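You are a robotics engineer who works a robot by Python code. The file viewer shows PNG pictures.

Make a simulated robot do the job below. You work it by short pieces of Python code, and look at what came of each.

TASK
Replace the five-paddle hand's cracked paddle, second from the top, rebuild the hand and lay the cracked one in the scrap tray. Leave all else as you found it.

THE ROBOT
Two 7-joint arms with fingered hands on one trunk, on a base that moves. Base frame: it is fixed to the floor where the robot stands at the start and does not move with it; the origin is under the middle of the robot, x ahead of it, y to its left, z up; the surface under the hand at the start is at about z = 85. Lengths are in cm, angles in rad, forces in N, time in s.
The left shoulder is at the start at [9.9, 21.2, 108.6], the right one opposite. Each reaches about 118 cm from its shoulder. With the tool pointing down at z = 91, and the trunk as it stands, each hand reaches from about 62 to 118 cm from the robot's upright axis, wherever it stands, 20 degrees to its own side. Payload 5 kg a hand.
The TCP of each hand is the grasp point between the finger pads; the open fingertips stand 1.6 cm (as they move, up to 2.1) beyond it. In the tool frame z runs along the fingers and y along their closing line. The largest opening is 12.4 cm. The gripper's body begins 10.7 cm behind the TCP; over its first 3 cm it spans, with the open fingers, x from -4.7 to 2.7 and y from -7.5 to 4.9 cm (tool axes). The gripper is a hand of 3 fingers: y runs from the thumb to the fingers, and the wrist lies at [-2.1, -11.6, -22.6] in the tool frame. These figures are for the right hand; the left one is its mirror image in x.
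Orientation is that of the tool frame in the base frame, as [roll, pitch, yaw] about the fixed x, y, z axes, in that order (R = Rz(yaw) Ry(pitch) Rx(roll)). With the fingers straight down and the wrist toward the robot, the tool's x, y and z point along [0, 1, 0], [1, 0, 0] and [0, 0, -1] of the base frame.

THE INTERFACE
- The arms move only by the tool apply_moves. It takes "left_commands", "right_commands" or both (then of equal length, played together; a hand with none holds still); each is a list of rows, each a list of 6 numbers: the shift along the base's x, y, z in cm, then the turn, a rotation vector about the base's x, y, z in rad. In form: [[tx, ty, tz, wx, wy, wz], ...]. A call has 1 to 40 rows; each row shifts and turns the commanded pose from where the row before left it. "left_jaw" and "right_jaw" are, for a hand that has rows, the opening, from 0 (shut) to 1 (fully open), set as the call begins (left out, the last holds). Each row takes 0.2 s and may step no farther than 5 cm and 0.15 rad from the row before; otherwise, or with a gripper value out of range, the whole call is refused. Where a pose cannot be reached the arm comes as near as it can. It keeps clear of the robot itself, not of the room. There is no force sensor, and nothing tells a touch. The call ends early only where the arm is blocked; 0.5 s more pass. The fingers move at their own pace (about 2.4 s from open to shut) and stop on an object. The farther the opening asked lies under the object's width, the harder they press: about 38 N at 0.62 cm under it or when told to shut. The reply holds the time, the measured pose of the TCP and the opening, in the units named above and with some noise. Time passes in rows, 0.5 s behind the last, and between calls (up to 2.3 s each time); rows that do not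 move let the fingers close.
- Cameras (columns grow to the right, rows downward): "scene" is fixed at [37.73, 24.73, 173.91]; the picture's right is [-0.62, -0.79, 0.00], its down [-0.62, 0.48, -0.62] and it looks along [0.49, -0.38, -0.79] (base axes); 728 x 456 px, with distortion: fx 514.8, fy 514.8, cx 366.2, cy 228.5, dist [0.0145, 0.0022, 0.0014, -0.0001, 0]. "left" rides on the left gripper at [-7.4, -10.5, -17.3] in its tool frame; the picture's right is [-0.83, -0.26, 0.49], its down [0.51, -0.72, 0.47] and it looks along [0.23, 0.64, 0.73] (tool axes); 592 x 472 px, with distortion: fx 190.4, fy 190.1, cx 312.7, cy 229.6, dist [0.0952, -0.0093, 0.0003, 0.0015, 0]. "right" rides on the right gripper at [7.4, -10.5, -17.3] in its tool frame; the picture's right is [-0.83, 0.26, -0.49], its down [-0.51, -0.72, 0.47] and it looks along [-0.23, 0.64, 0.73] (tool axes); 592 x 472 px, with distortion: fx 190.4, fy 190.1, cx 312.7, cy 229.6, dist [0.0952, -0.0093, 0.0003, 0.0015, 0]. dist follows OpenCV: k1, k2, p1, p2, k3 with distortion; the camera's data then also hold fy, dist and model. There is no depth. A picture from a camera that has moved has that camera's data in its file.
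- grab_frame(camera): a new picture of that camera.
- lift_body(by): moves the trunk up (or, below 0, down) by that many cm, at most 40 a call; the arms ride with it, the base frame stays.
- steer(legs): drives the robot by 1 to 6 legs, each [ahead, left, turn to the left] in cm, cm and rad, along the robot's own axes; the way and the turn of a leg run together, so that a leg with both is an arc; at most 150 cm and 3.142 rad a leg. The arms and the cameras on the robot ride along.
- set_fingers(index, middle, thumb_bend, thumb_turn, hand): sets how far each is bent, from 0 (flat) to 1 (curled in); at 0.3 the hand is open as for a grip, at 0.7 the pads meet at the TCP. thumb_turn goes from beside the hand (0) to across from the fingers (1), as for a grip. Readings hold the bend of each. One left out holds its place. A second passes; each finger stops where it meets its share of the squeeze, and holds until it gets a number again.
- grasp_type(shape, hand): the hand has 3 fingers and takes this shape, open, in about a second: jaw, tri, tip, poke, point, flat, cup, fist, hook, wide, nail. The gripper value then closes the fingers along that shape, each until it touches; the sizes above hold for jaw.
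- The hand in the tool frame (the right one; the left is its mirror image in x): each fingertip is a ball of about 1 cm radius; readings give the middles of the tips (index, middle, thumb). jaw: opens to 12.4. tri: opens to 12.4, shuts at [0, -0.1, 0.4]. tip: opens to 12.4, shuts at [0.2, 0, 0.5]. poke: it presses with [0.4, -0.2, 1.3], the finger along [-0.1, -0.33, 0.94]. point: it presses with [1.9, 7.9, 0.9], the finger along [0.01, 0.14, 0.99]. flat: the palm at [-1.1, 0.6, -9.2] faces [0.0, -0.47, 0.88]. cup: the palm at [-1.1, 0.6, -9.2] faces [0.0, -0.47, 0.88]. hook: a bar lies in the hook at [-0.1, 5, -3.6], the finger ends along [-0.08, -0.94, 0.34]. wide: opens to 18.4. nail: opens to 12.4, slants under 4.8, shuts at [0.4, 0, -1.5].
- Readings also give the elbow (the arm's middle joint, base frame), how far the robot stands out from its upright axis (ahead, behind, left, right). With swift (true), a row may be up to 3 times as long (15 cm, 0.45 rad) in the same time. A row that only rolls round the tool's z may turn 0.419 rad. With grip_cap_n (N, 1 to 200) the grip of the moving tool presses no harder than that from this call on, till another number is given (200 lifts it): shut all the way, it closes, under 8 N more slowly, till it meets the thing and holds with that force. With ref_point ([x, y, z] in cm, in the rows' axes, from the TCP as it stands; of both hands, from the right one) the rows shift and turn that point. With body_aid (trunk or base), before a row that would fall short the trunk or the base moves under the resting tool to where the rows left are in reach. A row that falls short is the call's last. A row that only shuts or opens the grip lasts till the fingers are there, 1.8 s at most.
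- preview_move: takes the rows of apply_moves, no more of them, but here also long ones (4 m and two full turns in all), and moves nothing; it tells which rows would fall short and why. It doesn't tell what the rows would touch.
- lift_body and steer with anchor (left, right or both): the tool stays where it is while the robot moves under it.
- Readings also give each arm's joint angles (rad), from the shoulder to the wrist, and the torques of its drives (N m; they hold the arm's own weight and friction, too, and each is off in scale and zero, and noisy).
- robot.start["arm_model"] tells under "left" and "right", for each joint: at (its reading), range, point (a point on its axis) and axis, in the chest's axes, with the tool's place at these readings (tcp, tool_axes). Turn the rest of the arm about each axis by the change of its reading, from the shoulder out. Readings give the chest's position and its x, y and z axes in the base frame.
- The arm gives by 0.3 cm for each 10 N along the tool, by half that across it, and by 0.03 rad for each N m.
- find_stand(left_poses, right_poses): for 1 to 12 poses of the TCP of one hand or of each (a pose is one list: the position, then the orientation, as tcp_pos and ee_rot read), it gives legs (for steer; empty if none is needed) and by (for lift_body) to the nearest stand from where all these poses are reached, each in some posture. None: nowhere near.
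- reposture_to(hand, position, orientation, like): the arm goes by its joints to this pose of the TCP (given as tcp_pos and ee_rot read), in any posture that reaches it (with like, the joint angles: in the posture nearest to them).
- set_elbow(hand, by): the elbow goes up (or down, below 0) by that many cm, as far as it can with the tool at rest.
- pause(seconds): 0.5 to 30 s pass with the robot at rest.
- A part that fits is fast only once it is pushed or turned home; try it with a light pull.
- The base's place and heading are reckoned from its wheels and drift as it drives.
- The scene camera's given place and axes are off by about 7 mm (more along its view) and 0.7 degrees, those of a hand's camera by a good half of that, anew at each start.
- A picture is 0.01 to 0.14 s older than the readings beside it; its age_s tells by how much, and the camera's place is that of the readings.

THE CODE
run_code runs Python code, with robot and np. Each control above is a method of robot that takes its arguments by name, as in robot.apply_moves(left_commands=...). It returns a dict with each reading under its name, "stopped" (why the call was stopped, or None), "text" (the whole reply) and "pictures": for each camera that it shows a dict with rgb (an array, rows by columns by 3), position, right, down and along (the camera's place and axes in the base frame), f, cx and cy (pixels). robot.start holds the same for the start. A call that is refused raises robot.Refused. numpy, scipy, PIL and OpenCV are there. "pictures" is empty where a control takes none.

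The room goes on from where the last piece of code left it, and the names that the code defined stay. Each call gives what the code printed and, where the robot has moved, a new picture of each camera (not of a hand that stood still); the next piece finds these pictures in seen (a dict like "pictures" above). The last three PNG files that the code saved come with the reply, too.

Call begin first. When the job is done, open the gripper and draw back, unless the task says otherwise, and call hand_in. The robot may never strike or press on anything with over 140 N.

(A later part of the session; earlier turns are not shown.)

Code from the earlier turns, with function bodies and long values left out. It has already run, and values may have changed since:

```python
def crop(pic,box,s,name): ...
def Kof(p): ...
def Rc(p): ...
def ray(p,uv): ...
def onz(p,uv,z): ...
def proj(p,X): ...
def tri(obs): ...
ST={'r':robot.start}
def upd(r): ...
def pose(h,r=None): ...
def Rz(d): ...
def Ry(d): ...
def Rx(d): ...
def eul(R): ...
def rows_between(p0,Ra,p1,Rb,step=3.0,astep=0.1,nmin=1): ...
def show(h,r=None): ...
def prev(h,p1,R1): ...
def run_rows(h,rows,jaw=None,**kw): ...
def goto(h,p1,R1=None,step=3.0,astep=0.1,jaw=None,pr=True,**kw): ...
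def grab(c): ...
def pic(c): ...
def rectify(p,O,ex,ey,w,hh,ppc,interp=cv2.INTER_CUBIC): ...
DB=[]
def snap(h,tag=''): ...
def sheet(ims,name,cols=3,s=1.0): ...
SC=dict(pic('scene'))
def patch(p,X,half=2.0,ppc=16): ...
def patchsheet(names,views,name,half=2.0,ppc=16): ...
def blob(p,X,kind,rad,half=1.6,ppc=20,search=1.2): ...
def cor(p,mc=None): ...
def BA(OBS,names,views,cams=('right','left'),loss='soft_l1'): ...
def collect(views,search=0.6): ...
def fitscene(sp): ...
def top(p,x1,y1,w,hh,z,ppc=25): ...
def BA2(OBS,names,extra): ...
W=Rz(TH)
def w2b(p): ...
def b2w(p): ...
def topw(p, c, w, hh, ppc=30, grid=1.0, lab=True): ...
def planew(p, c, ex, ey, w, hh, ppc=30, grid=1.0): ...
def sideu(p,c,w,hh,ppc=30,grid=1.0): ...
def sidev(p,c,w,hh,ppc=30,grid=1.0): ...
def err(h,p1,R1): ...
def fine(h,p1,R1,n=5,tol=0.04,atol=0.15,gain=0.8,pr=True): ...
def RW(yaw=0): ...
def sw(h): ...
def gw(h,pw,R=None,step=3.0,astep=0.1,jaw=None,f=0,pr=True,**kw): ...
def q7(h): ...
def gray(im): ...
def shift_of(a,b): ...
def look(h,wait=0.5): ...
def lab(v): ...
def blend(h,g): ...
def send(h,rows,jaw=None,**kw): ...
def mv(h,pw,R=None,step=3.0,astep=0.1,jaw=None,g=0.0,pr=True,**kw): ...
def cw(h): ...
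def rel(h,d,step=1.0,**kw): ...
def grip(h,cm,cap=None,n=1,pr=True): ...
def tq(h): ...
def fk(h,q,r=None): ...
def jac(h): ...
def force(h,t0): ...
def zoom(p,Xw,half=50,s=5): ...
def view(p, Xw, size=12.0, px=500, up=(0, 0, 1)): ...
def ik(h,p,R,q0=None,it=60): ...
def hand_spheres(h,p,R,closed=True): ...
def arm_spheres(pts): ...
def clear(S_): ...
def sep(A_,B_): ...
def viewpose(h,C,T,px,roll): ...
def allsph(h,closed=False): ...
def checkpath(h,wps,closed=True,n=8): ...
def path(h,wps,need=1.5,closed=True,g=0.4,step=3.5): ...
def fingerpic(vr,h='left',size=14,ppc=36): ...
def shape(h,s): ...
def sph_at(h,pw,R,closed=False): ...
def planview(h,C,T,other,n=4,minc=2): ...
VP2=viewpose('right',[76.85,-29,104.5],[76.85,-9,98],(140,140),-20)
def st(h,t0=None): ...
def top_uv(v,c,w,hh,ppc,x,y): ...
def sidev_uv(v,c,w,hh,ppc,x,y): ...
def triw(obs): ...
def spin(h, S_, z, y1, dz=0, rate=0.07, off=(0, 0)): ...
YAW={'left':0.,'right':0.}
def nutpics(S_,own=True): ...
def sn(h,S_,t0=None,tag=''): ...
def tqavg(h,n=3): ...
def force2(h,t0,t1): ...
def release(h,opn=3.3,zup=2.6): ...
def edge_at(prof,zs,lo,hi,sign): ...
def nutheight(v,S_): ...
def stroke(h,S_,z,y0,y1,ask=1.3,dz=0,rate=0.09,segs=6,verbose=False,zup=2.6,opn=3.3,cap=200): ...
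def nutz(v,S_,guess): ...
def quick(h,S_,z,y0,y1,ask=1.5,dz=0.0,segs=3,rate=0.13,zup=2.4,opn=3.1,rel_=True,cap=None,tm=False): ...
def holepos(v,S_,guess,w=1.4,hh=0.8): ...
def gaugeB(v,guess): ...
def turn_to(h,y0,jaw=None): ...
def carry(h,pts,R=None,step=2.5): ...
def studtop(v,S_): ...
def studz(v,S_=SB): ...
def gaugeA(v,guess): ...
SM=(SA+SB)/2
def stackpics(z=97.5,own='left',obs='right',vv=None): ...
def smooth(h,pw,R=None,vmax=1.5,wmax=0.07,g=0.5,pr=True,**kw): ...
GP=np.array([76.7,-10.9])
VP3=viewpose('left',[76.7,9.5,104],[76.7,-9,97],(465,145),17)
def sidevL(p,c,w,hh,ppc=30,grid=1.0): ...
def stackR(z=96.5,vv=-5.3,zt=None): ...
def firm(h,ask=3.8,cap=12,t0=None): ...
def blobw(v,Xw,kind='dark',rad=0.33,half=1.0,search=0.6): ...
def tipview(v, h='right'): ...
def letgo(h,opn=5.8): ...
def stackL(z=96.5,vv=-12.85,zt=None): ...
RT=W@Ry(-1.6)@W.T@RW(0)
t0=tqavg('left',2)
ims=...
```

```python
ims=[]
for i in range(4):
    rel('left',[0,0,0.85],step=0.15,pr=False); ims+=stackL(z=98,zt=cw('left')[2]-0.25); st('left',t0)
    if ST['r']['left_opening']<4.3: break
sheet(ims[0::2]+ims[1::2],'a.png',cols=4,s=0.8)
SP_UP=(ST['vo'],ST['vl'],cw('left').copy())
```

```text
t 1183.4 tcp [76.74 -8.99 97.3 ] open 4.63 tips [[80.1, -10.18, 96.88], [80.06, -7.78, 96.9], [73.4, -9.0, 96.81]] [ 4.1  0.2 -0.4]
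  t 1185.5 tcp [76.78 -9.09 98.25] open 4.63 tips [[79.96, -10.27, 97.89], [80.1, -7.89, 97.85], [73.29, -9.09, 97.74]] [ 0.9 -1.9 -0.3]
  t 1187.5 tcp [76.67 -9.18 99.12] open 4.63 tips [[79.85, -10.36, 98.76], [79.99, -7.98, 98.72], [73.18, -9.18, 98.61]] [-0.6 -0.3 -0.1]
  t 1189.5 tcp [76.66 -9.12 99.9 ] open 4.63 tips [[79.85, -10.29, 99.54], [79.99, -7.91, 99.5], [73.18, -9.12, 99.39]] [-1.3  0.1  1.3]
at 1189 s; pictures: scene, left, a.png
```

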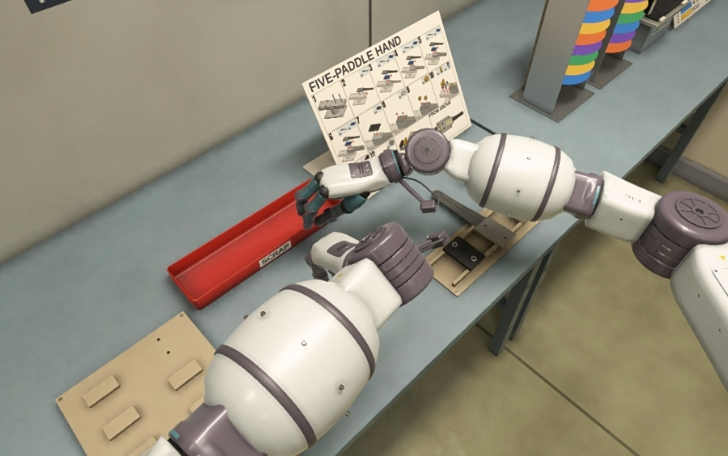

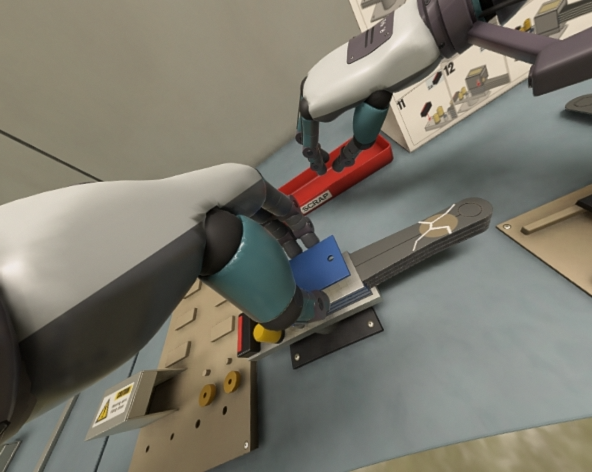

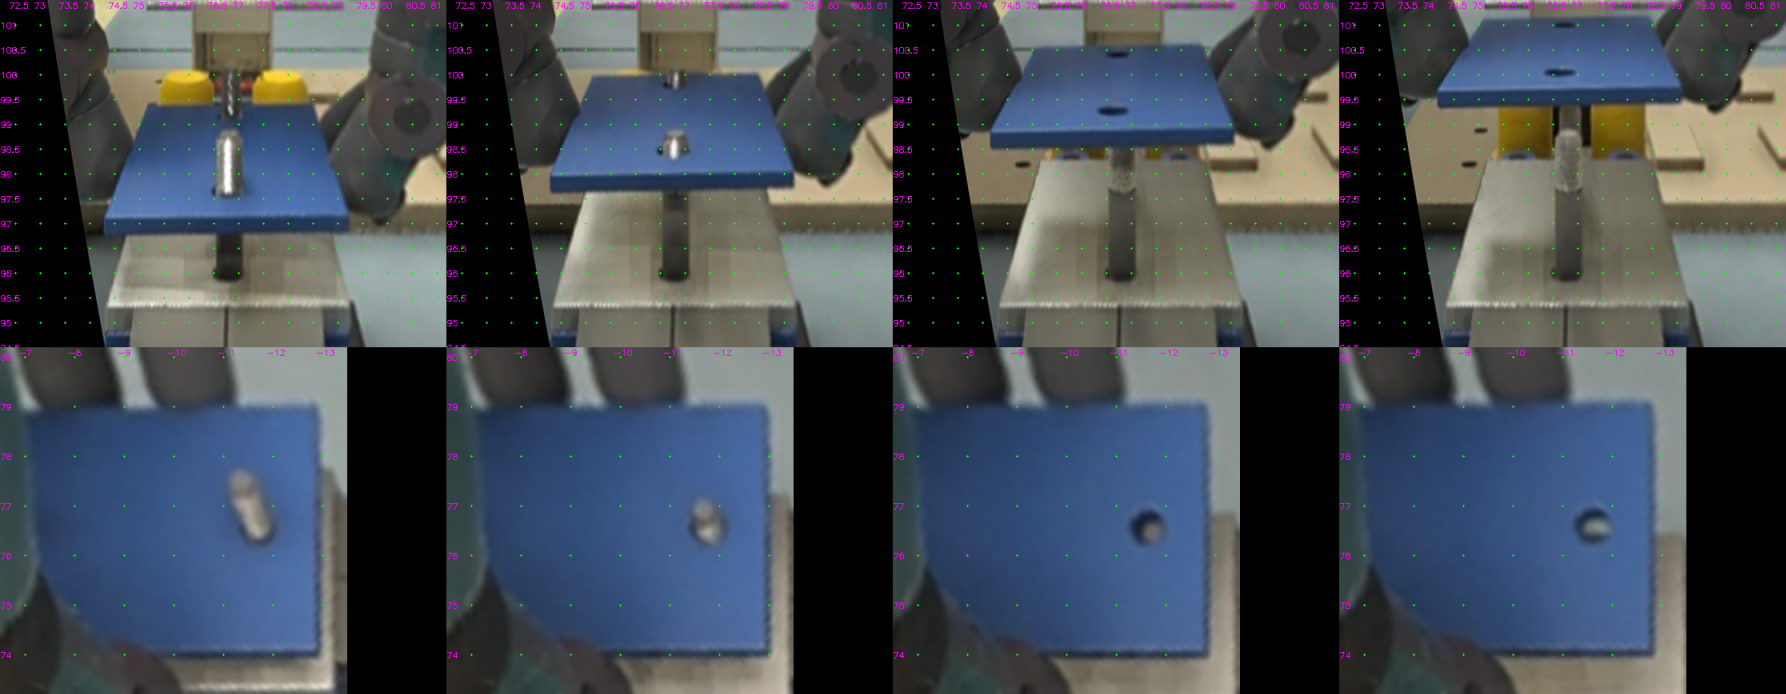

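```python
SP_REF=look('left',0)
smooth('left',[*SM,102.5],vmax=0.8); 
smooth('left',[88,18,101],vmax=1.8); st('left')
smooth('left',[91,23,89.4],vmax=1.2); st('left')
path('right',[(VP2[0]+w2b([-3,-8,12]),VP2[1]),(w2b([76,-22,108]),RW(0))],step=2.5); YAW['right']=0
grip('right',6.0,cap=200,pr=False)
RTr=W@Ry(-1.0)@W.T@RW(0)
smooth('right',[*GP,101],RTr,vmax=2)
mv('right',[*GP,98],RTr,step=1,g=0.4)
mv('right',[*GP,96.3],RTr,step=0.8,g=0.4)
mv('right',[*GP,95.42],RTr,step=0.5,g=0.3); st('right'); st('left')
sheet([tipview(look('right',0)),tipview(look('left',0),'left')],'a.png',cols=2)
```

```text
left t 1191.2 W [ 76.74  -8.86 102.55] rv [-0.23 -1.81  0.1 ] open 4.63 stop None
left t 1197.3 W [ 87.97  17.89 100.9 ] rv [-0.17 -1.81  0.1 ] open 4.63 stop None
  t 1197.3 tcp [ 87.97  17.89 100.9 ] open 4.63 tips [[91.16, 16.72, 100.54], [91.29, 19.1, 100.5], [84.49, 17.89, 100.39]] 
left t 1201.7 W [90.88 22.92 89.39] rv [-0.17 -1.81  0.1 ] open 4.63 stop None
  t 1201.7 tcp [90.88 22.92 89.39] open 4.63 tips [[94.06, 21.74, 89.03], [94.2, 24.12, 88.99], [87.39, 22.92, 88.88]] 
clear room 7.1 other arm 30.8
right t 1206.3 W [ 75.85 -21.94 108.  ] rv [-0.29  0.03 -0.02] open 0.52 stop None
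right t 1210.9 W [ 76.51 -10.92 101.06] rv [-0.06 -0.84  0.04] open 5.66 stop None
right t 1212.6 W [ 76.66 -10.92  97.81] rv [-0.06 -0.95  0.04] open 5.66 stop None
right t 1214.1 W [ 76.59 -10.82  96.29] rv [-0.06 -0.84 -0.02] open 5.66 stop None
right t 1215.3 W [ 76.74 -10.86  95.36] rv [-0.06 -0.84  0.04] open 5.66 stop None
  t 1215.3 tcp [ 76.74 -10.86  95.36] open 5.66 tips [[80.63, -9.66, 94.9], [80.68, -12.2, 94.94], [72.77, -10.82, 94.92]] 
  t 1215.3 tcp [90.89 22.92 89.39] open 4.63 tips [[94.07, 21.74, 89.03], [94.21, 24.12, 88.99], [87.4, 22.92, 88.88]]
at 1215 s; pictures: scene, right, left, a.png
```

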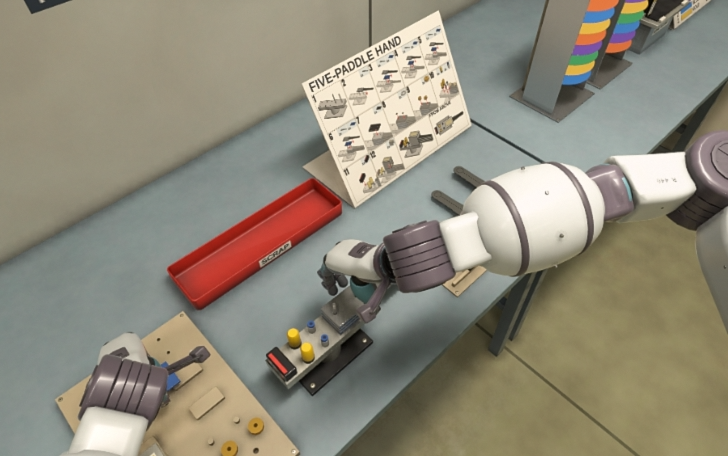

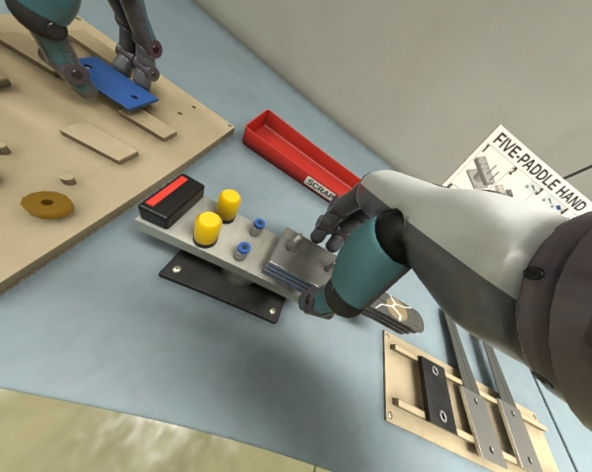

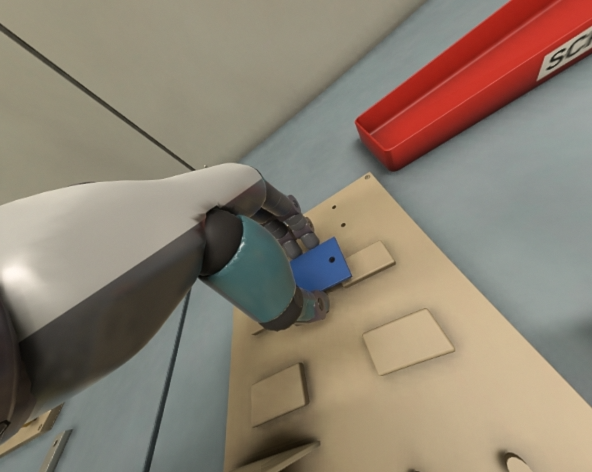

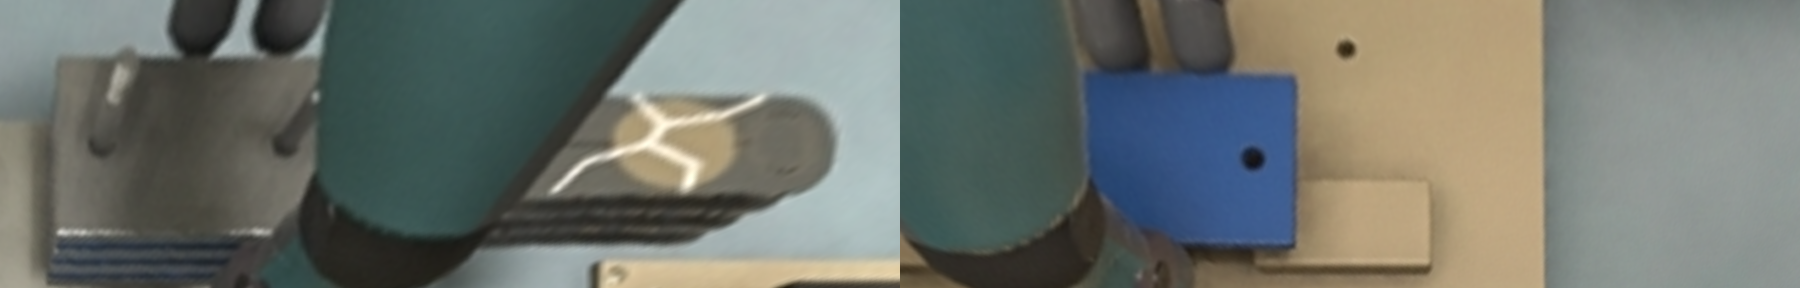

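```python
mv('right',[*GP,95.48],RTr,pr=False)
t0=tqavg('right',2)
firm('right',ask=3.6,cap=12,t0=t0)
ims=[]
for i in range(2):
    rel('right',[0,0,0.4],step=0.15,pr=False); v=look('right'); ims+=[tipview(v),sideu(v,[74.25,-8,95],7,4.6,62,grid=1)]; st('right',t0)
    if i==0: send('right',[[0]*6]*2,grip_cap_n=20)
sheet(ims,'a.png',cols=2)
```

```text
t 1217.8 tcp [ 76.83 -10.82  95.34] open 4.6 tips [[80.02, -9.52, 94.86], [80.24, -12.09, 94.91], [73.46, -10.84, 94.95]] [ 1.   0.6 -0.1]
  t 1218.9 tcp [ 76.76 -11.06  95.5 ] open 4.2 tips [[79.82, -9.79, 95.05], [79.76, -12.39, 95.11], [73.64, -10.95, 95.15]] [ 0.7 -0.3  0.6]
  t 1220.5 tcp [ 76.84 -10.89  95.78] open 4.01 tips [[79.9, -9.62, 95.35], [79.73, -12.13, 95.39], [73.87, -10.89, 95.43]] [ 0.6 -0.9 -2.2]
  t 1222.5 tcp [ 76.82 -10.91  96.03] open 3.74 tips [[79.75, -9.77, 95.63], [79.76, -12.15, 95.67], [73.84, -10.92, 95.68]] [ 1.1  0.6 -2.1]
at 1223 s; pictures: scene, right, left, a.png
```

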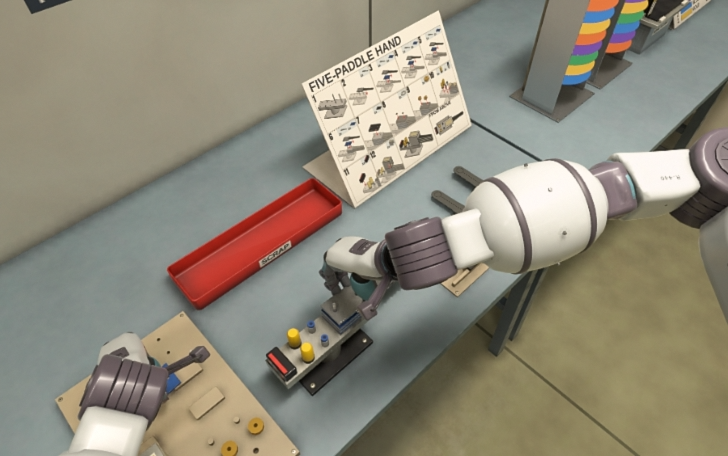

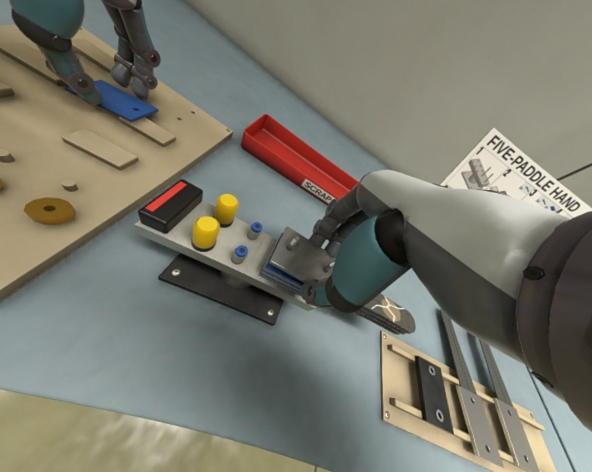

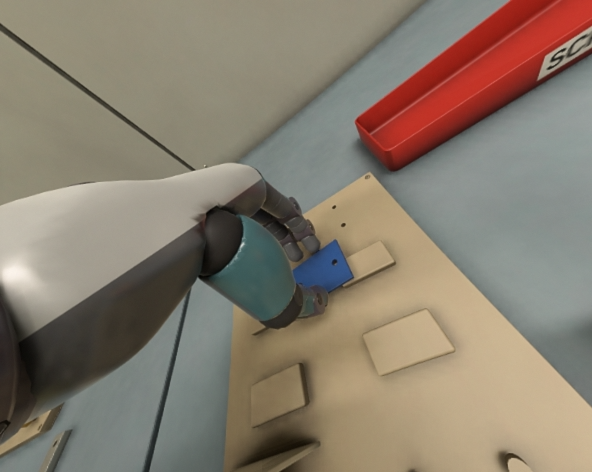

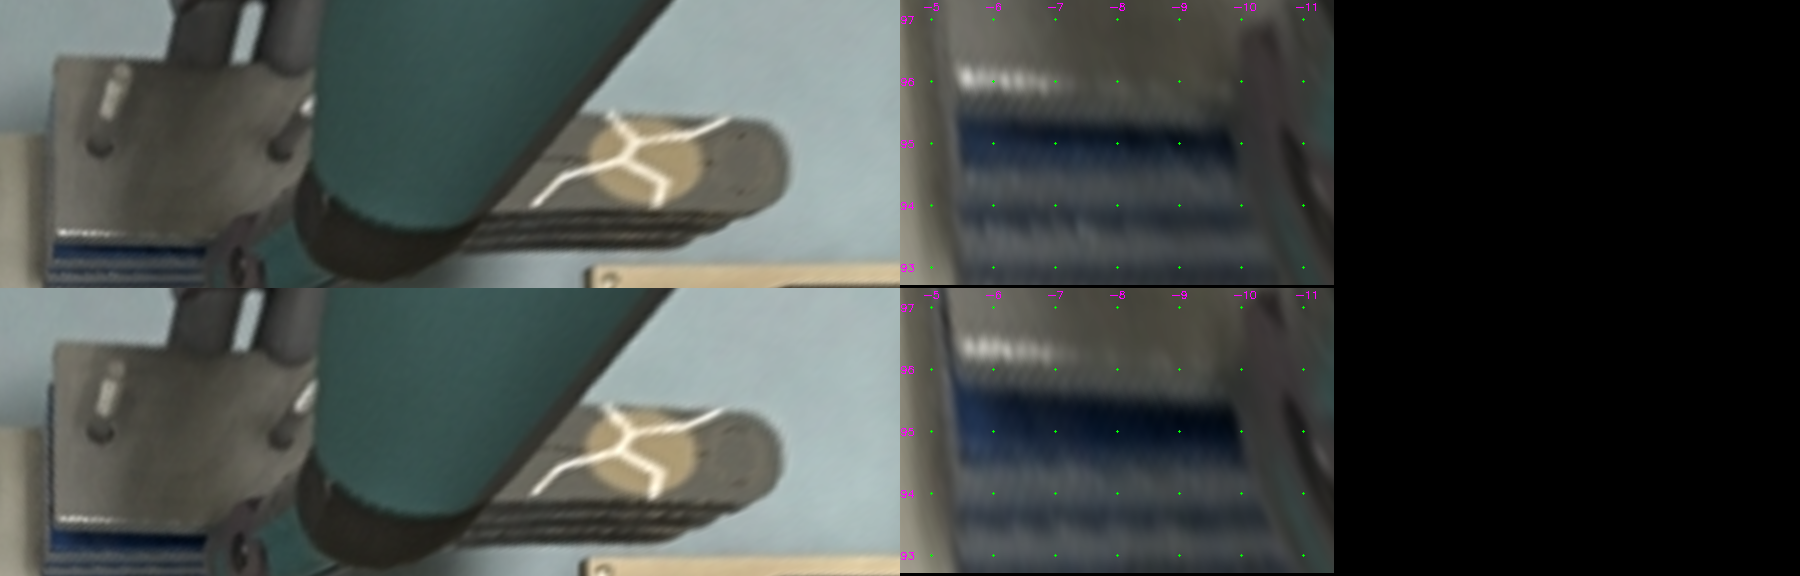

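```python
r=ST['r']; print(r['left_opening'],r['left_fingertips'],r['right_opening'])
vl=dict(seen['left'],cam='left'); vl['tp'],vl['tR']=pose('left'); vl=cor(vl)
vr=dict(seen['right'],cam='right'); vr['tp'],vr['tR']=pose('right'); vr=cor(vr)
sheet([view(SP_REF,b2w(SP_REF['tp']),10,500),view(vl,cw('left'),10,500),view(vr,cw('left'),12,500)],'a.png',cols=3)
```

```text
3.96 [[-1.18, 2.89, 0.43], [1.2, 2.88, 0.48], [-0.04, -3.01, 0.42]] 3.74
at 1223 s; pictures: a.png
```

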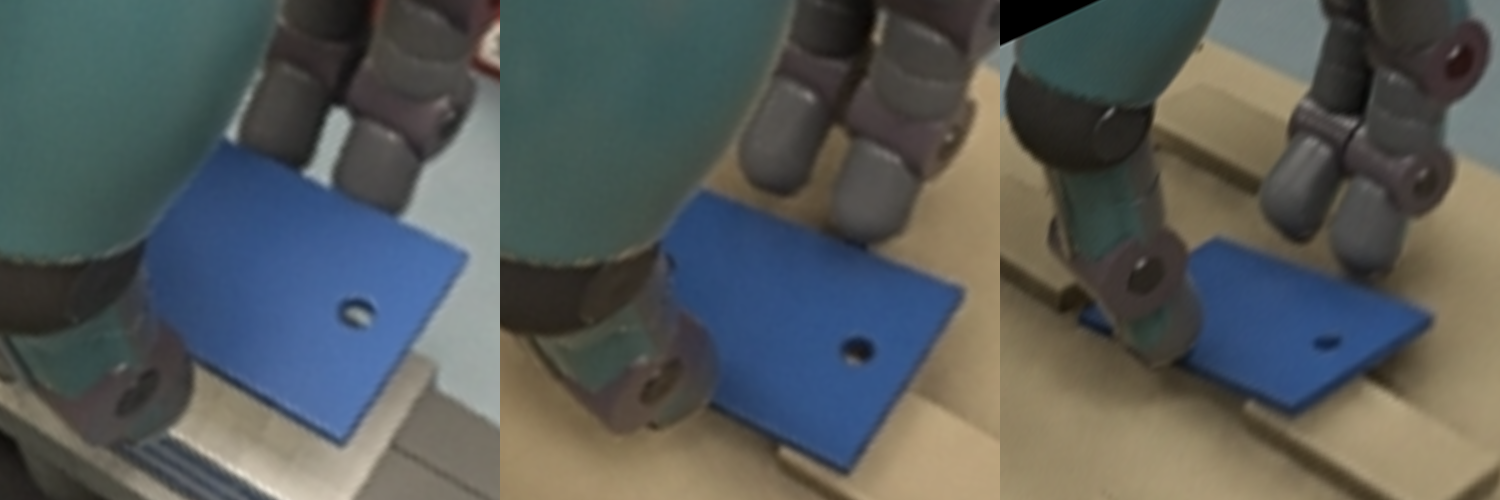

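```python
mv('right',[*GP,95.5],RTr,step=0.2,pr=False); letgo('right',6.0)
grip('left',6.0,cap=200,pr=False); smooth('left',[91,23,97],vmax=1.5)
GP2=np.array([76.7,-11.15])
mv('right',[*GP2,96.2],RTr,step=0.5,g=0.5)
mv('right',[*GP2,95.3],RTr,step=0.5,g=0.3); st('right')
t0=tqavg('right',2); ims=[tipview(look('right',0))]*2
firm('right',ask=3.6,cap=11,t0=t0)
for i in range(3):
    rel('right',[0,0,0.4],step=0.15,pr=False); v=look('right'); ims+=[tipview(v),sideu(v,[74.25,-8,95],7,4.6,62,grid=1)]; st('right',t0)
sheet(ims,'a.png',cols=2)
```

```text
t 1227.6 tcp [ 76.68 -10.9   95.36] open 5.8 tips [[80.72, -9.65, 94.89], [80.72, -12.12, 94.9], [72.68, -10.87, 94.84]] 
left t 1231.2 W [90.97 23.01 96.83] rv [-0.28 -1.81  0.16] open 5.8 stop None
right t 1232.4 W [ 76.77 -11.17  96.3 ] rv [ 0.34 -1.24 -0.08] open 5.8 stop None
right t 1233.5 W [ 76.64 -11.19  95.24] rv [-0.   -0.84 -0.07] open 5.8 stop None
  t 1233.5 tcp [ 76.64 -11.19  95.24] open 5.8 tips [[80.58, -10.02, 94.77], [80.67, -12.41, 94.76], [72.63, -11.16, 94.75]] 
  t 1235.8 tcp [ 76.67 -11.19  95.21] open 4.55 tips [[79.82, -9.93, 94.76], [79.98, -12.36, 94.72], [73.29, -11.22, 94.78]] [ 0.1 -0.5 -0.5]
  t 1236.9 tcp [ 76.68 -11.18  95.21] open 4.47 tips [[79.83, -9.93, 94.76], [79.87, -12.41, 94.7], [73.3, -11.21, 94.78]] [ 1.3  0.4 -0.4]
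  t 1238.3 tcp [ 76.8  -11.08  95.36] open 4.38 tips [[79.95, -9.83, 94.91], [80.0, -12.31, 94.85], [73.42, -11.11, 94.93]] [ 0.2  0.4 -2.2]
  t 1239.5 tcp [ 76.8  -11.08  95.81] open 4.39 tips [[79.95, -9.83, 95.36], [80.0, -12.31, 95.3], [73.42, -11.11, 95.38]] [ 0.7 -0.6 -2.1]
  t 1241.0 tcp [ 76.86 -11.06  96.27] open 4.29 tips [[80.01, -9.8, 95.82], [80.06, -12.28, 95.76], [73.54, -11.04, 95.78]] [ 1.1 -0.6 -2.6]
at 1241 s; pictures: scene, right, left, a.png
```

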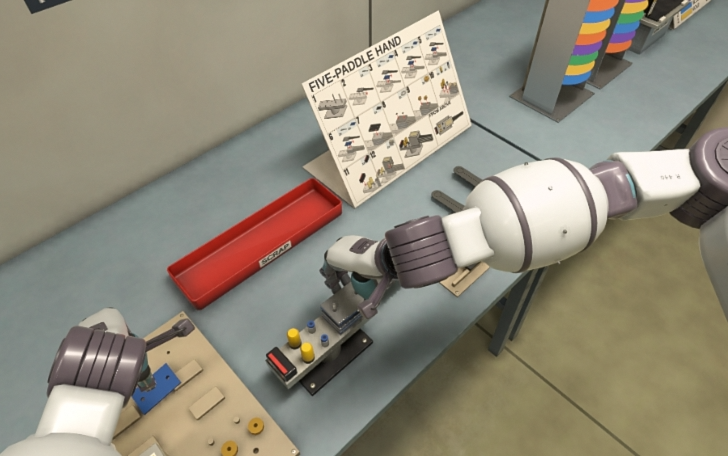

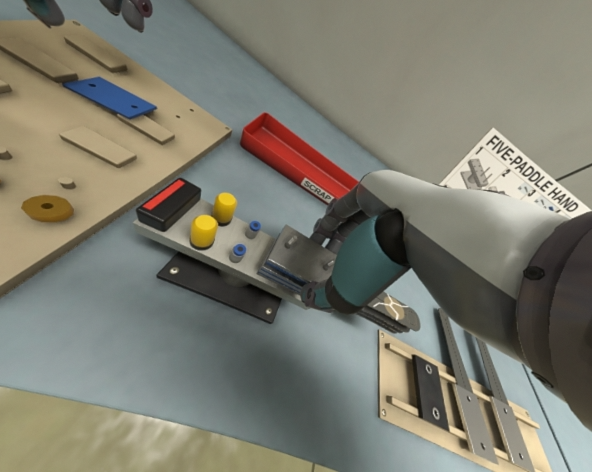

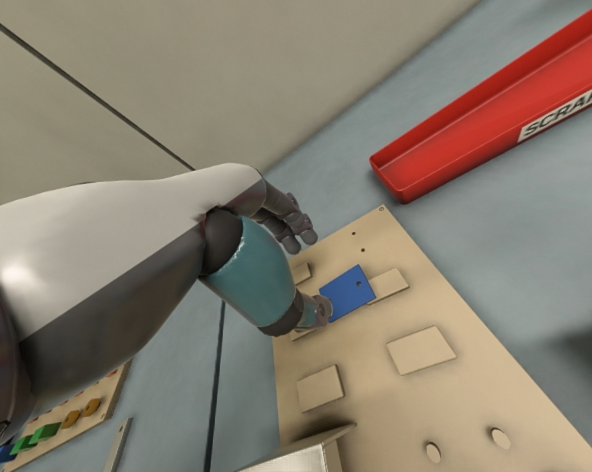

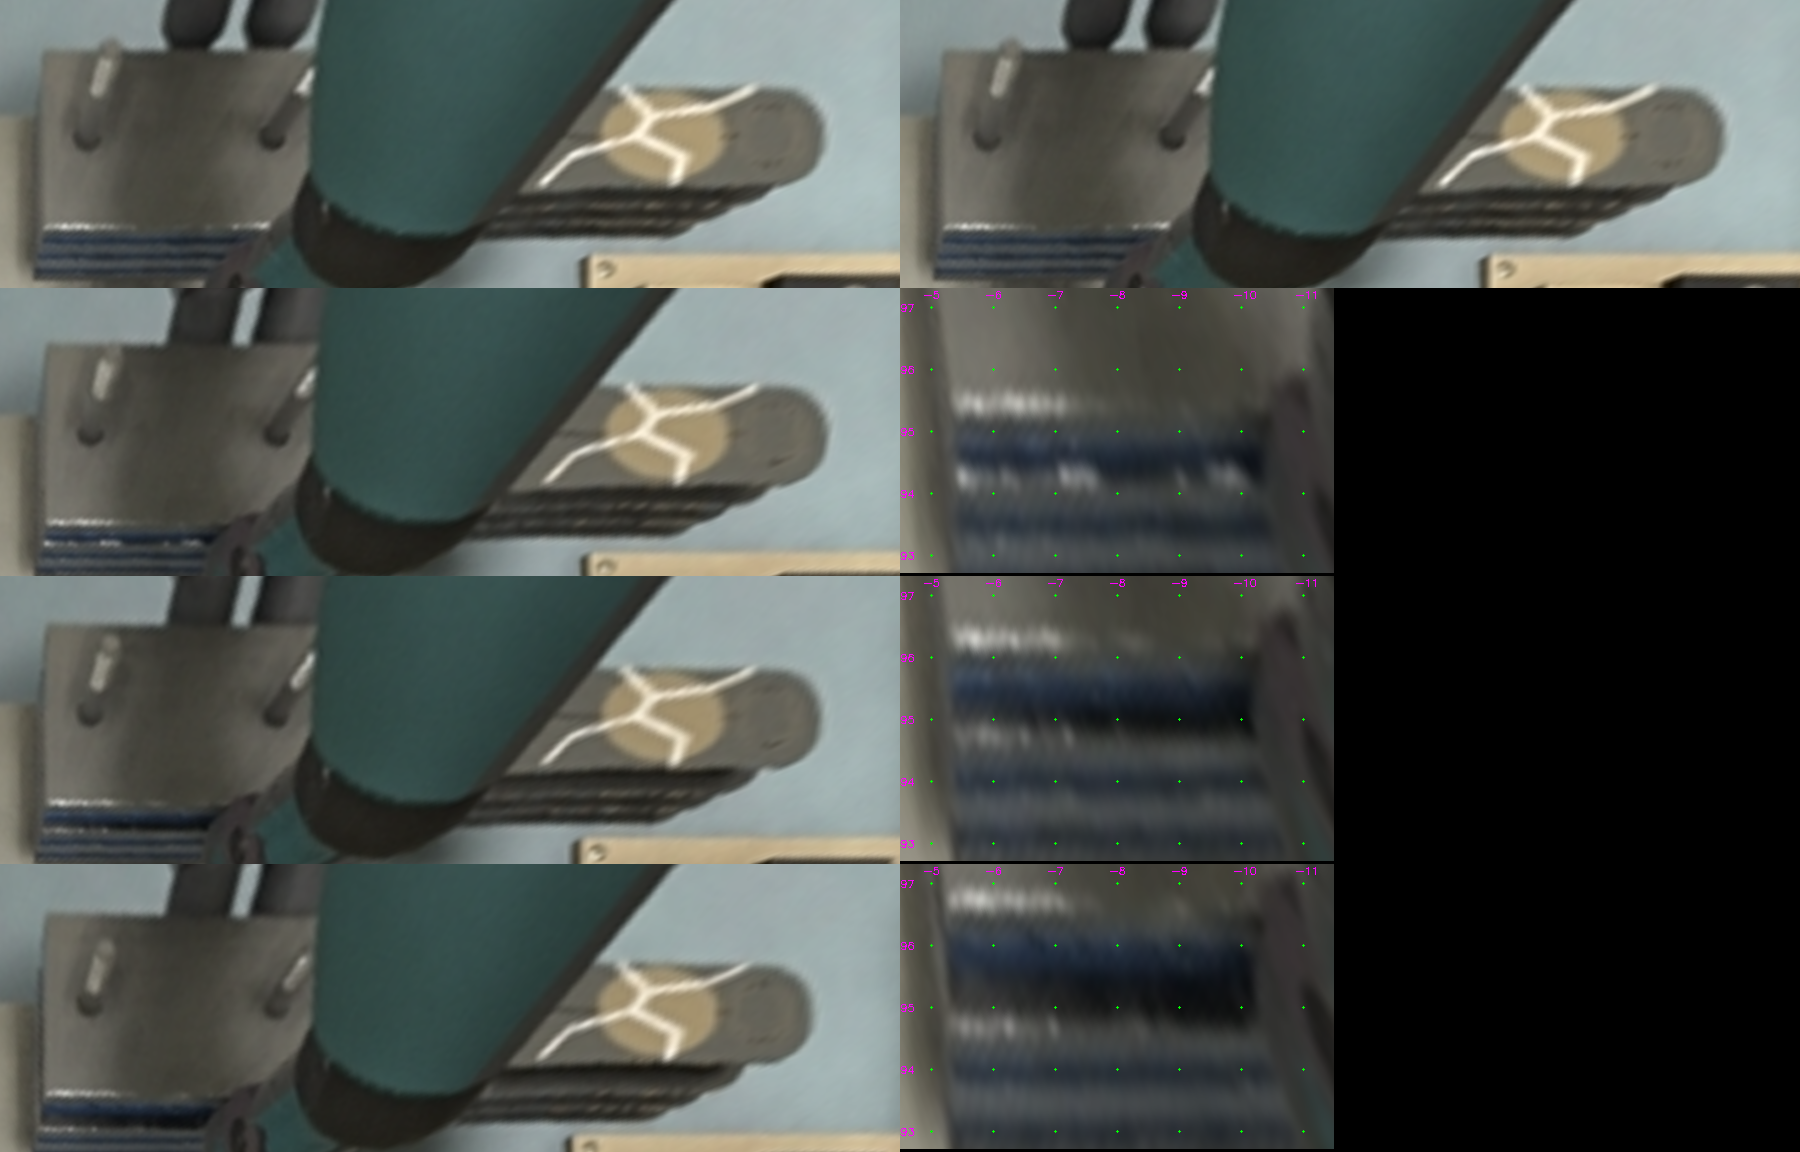

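```python
mv('right',[*GP2,95.25],RTr,step=0.15,pr=False); letgo('right',6.0)
smooth('left',[88,14,104],RW(-20),vmax=2); grip('left',0.5,cap=200,pr=False)
path('left',[(VP3[0]+np.array([0,2,10]),VP3[1]),VP3],step=2)
mv('right',[*GP2,96.2],RW(0),step=0.5,g=0.5)
mv('right',[*GP2,95.38],RW(0),step=0.5,g=0.3); st('right')
t0=tqavg('right',2)
firm('right',ask=3.6,cap=10,t0=t0); ims=[stackR(z=95.5)[0]]
for i in range(2):
    rel('right',[0,0,0.4],step=0.15,pr=False); ims+=[stackR(z=95.5)[0]]; st('right',t0)
sheet(ims,'a.png',cols=3)
```

```text
t 1247.1 tcp [ 76.72 -11.15  95.05] open 5.79 tips [[80.76, -9.95, 94.63], [80.74, -12.48, 94.61], [72.59, -11.09, 94.54]] 
left t 1249.8 W [ 88.    14.14 103.93] rv [  0.2   -0.19 -19.96] open 5.8 stop None
clear room 4.8 other arm 7.6
left t 1256.7 W [91.56 -1.28 94.95] rv [-11.92 -28.16 -59.58] open 0.5 stop None
right t 1257.9 W [ 76.74 -11.09  95.96] rv [-0.06 -0.09 -0.02] open 5.79 stop None
right t 1259.1 W [ 76.7  -11.18  95.21] rv [ 0.06 -0.09 -0.02] open 5.79 stop None
  t 1259.1 tcp [ 76.7  -11.18  95.21] open 5.79 tips [[80.71, -9.95, 94.71], [80.71, -12.51, 94.72], [72.56, -11.13, 94.75]] 
  t 1261.2 tcp [ 76.75 -11.18  95.19] open 4.7 tips [[80.05, -10.03, 94.75], [80.0, -12.39, 94.66], [73.36, -11.19, 94.92]] [ 1.6 -0.2 -0.2]
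  t 1262.3 tcp [ 76.74 -11.18  95.19] open 4.57 tips [[80.04, -10.03, 94.75], [79.99, -12.39, 94.66], [73.42, -11.23, 94.92]] [ 3.1  1.2 -0.7]
  t 1264.1 tcp [ 76.76 -11.23  95.51] open 4.53 tips [[79.94, -10.01, 94.97], [80.01, -12.44, 94.98], [73.44, -11.28, 95.24]] [ 2.3  0.2 -2.5]
  t 1265.6 tcp [ 76.7  -11.19  96.05] open 4.59 tips [[79.87, -9.97, 95.52], [79.96, -12.5, 95.52], [73.26, -11.12, 95.7]] [ 0.8  0.2 -1.9]
at 1266 s; pictures: scene, right, left, a.png
```

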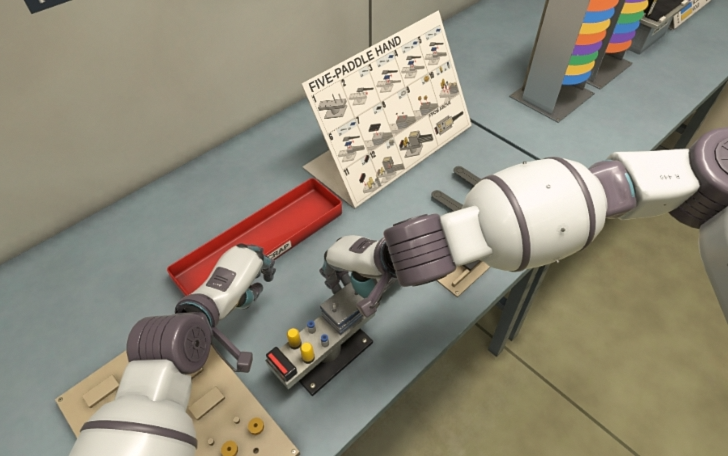

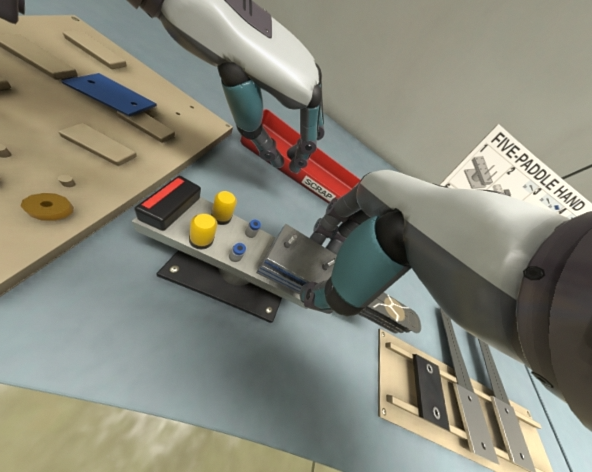

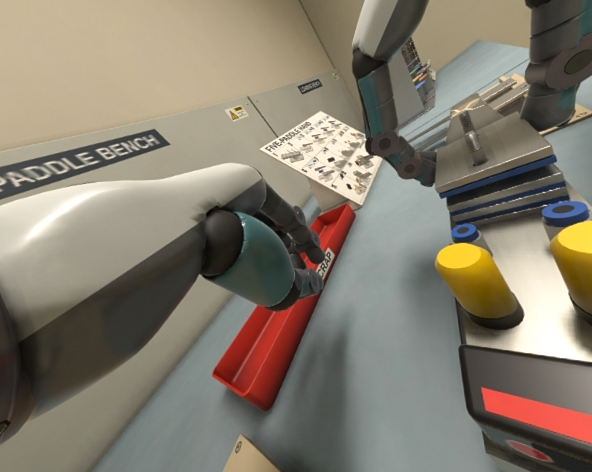

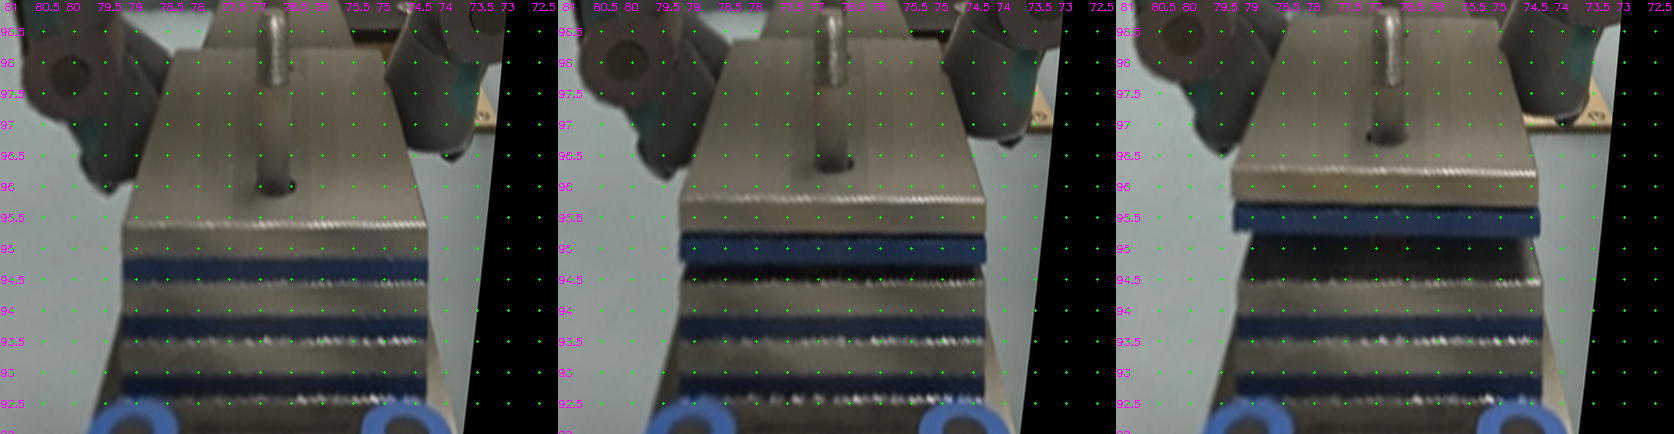

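```python
mv('right',[*GP2,95.36],RW(0),step=0.15,pr=False); letgo('right',6.0)
def settle(h,pw,R,n=4,tol=0.05,axes=(0,1,2)):
    for i in range(n):
        upd(robot.pause(seconds=0.5)); e_=np.array(pw)-b2w(pose(h)[0]); m=np.zeros(3); m[list(axes)]=1
        if np.all(np.abs(e_*m)<np.array([tol*2,tol*2,tol])): break
        mv(h,cw(h)+0.7*e_*m,R,pr=False)
settle('right',[*GP2,95.38],RW(0),n=5); st('right')
t0=tqavg('right',2); ims=[stackR(z=95.5)[0]]
firm('right',ask=3.6,cap=10,t0=t0); ims+=[stackR(z=95.5)[0]]
rel('right',[0,0,0.6],step=0.15,pr=False); ims+=[stackR(z=95.5)[0]]; st('right',t0)
sheet(ims,'a.png',cols=3)
```

```text
t 1270.7 tcp [ 76.72 -11.2   95.19] open 5.79 tips [[80.7, -9.83, 94.69], [80.72, -12.45, 94.69], [72.72, -11.16, 94.85]] 
  t 1272.3 tcp [ 76.7  -11.14  95.4 ] open 5.79 tips [[80.68, -9.77, 94.9], [80.71, -12.39, 94.9], [72.7, -11.1, 95.06]] 
  t 1275.1 tcp [ 76.64 -11.16  95.35] open 4.63 tips [[79.95, -9.84, 94.79], [79.9, -12.36, 94.91], [73.33, -11.1, 94.98]] [ 1.7 -0.1 -0.8]
  t 1276.2 tcp [ 76.65 -11.15  95.34] open 4.63 tips [[79.93, -9.92, 94.84], [79.91, -12.35, 94.91], [73.35, -11.16, 95.0]] [ 2.3  1.  -1.6]
  t 1278.4 tcp [ 76.68 -11.12  95.87] open 4.59 tips [[79.88, -9.89, 95.39], [79.88, -12.33, 95.4], [73.39, -11.14, 95.53]] [ 0.2 -0.3 -1.8]
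at 1278 s; pictures: scene, a.png
```

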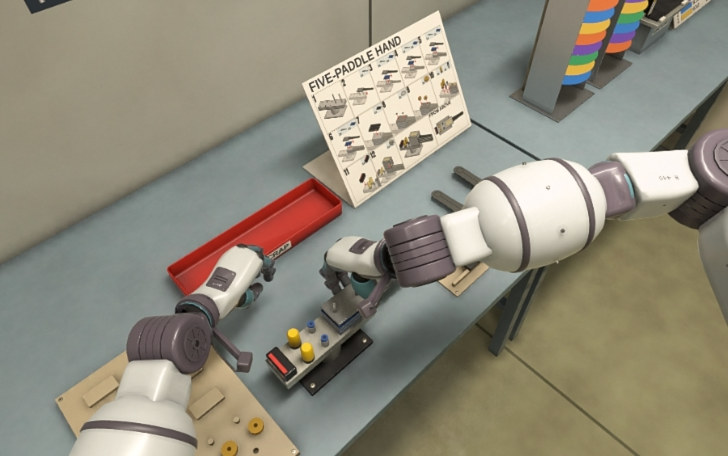

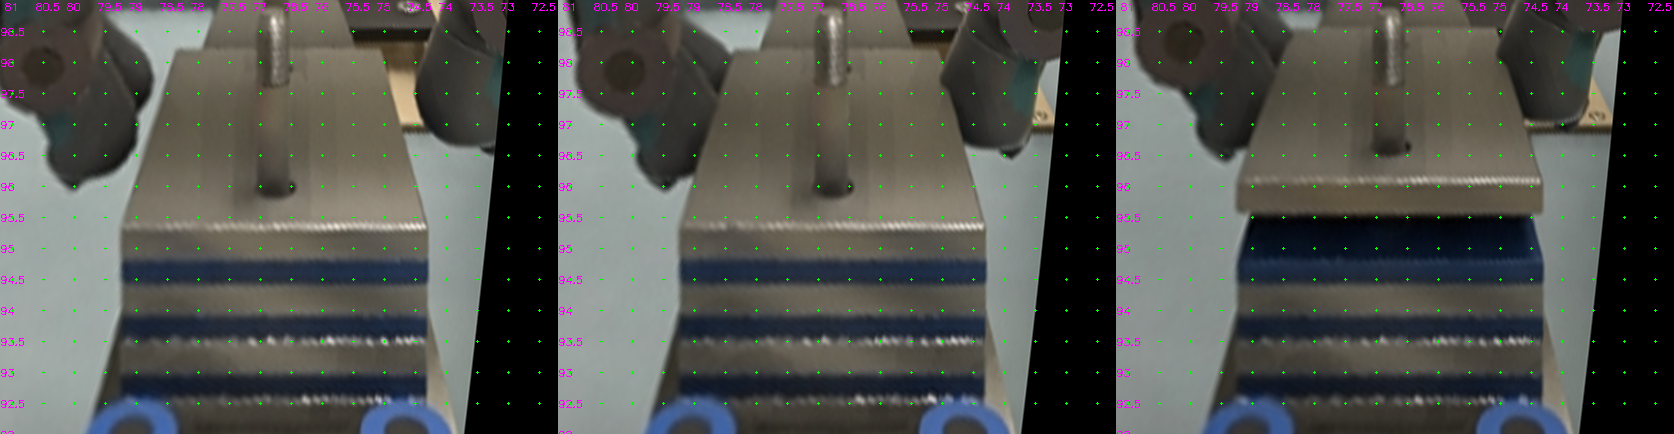

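```python
send('right',[[0]*6]*2,grip_cap_n=14); st('right',t0); ims=[]
for i in range(3):
    rel('right',[0,0,1.5],step=0.15,pr=False); ims+=[stackR(z=98)[0]]; st('right',t0)
    if ST['r']['right_opening']<4.1: break
CR_UP=(ST['vo'],ST['vl'],cw('right').copy())
sheet(ims,'a.png',cols=3)
sheet([topw(cor(v),[102,-8,z],44,16,20,grid=2) for z in (88,85.3) for v in (DB[4],DB[13],SC)][::1],'b.png',cols=2)
```

```text
t 1278.9 tcp [ 76.7  -11.11  95.87] open 4.5 tips [[79.94, -9.81, 95.46], [79.89, -12.33, 95.4], [73.53, -11.31, 95.53]] [ 0.3 -0.2 -1.9]
  t 1281.8 tcp [ 76.8  -11.11  97.59] open 4.5 tips [[80.05, -9.81, 97.18], [79.99, -12.33, 97.12], [73.63, -11.3, 97.25]] [ 1.3  0.3 -1.9]
  t 1284.6 tcp [ 76.76 -11.1   98.86] open 4.55 tips [[80.03, -9.95, 98.48], [79.91, -12.41, 98.31], [73.54, -11.07, 98.56]] [-0.8 -0.  -1.8]
  t 1287.5 tcp [ 76.65 -11.12 100.6 ] open 4.34 tips [[79.85, -9.99, 100.1], [79.82, -12.33, 99.94], [73.51, -11.26, 100.28]] [-1.3 -0.6 -1.3]
at 1288 s; pictures: scene, right, a.png, b.png
```

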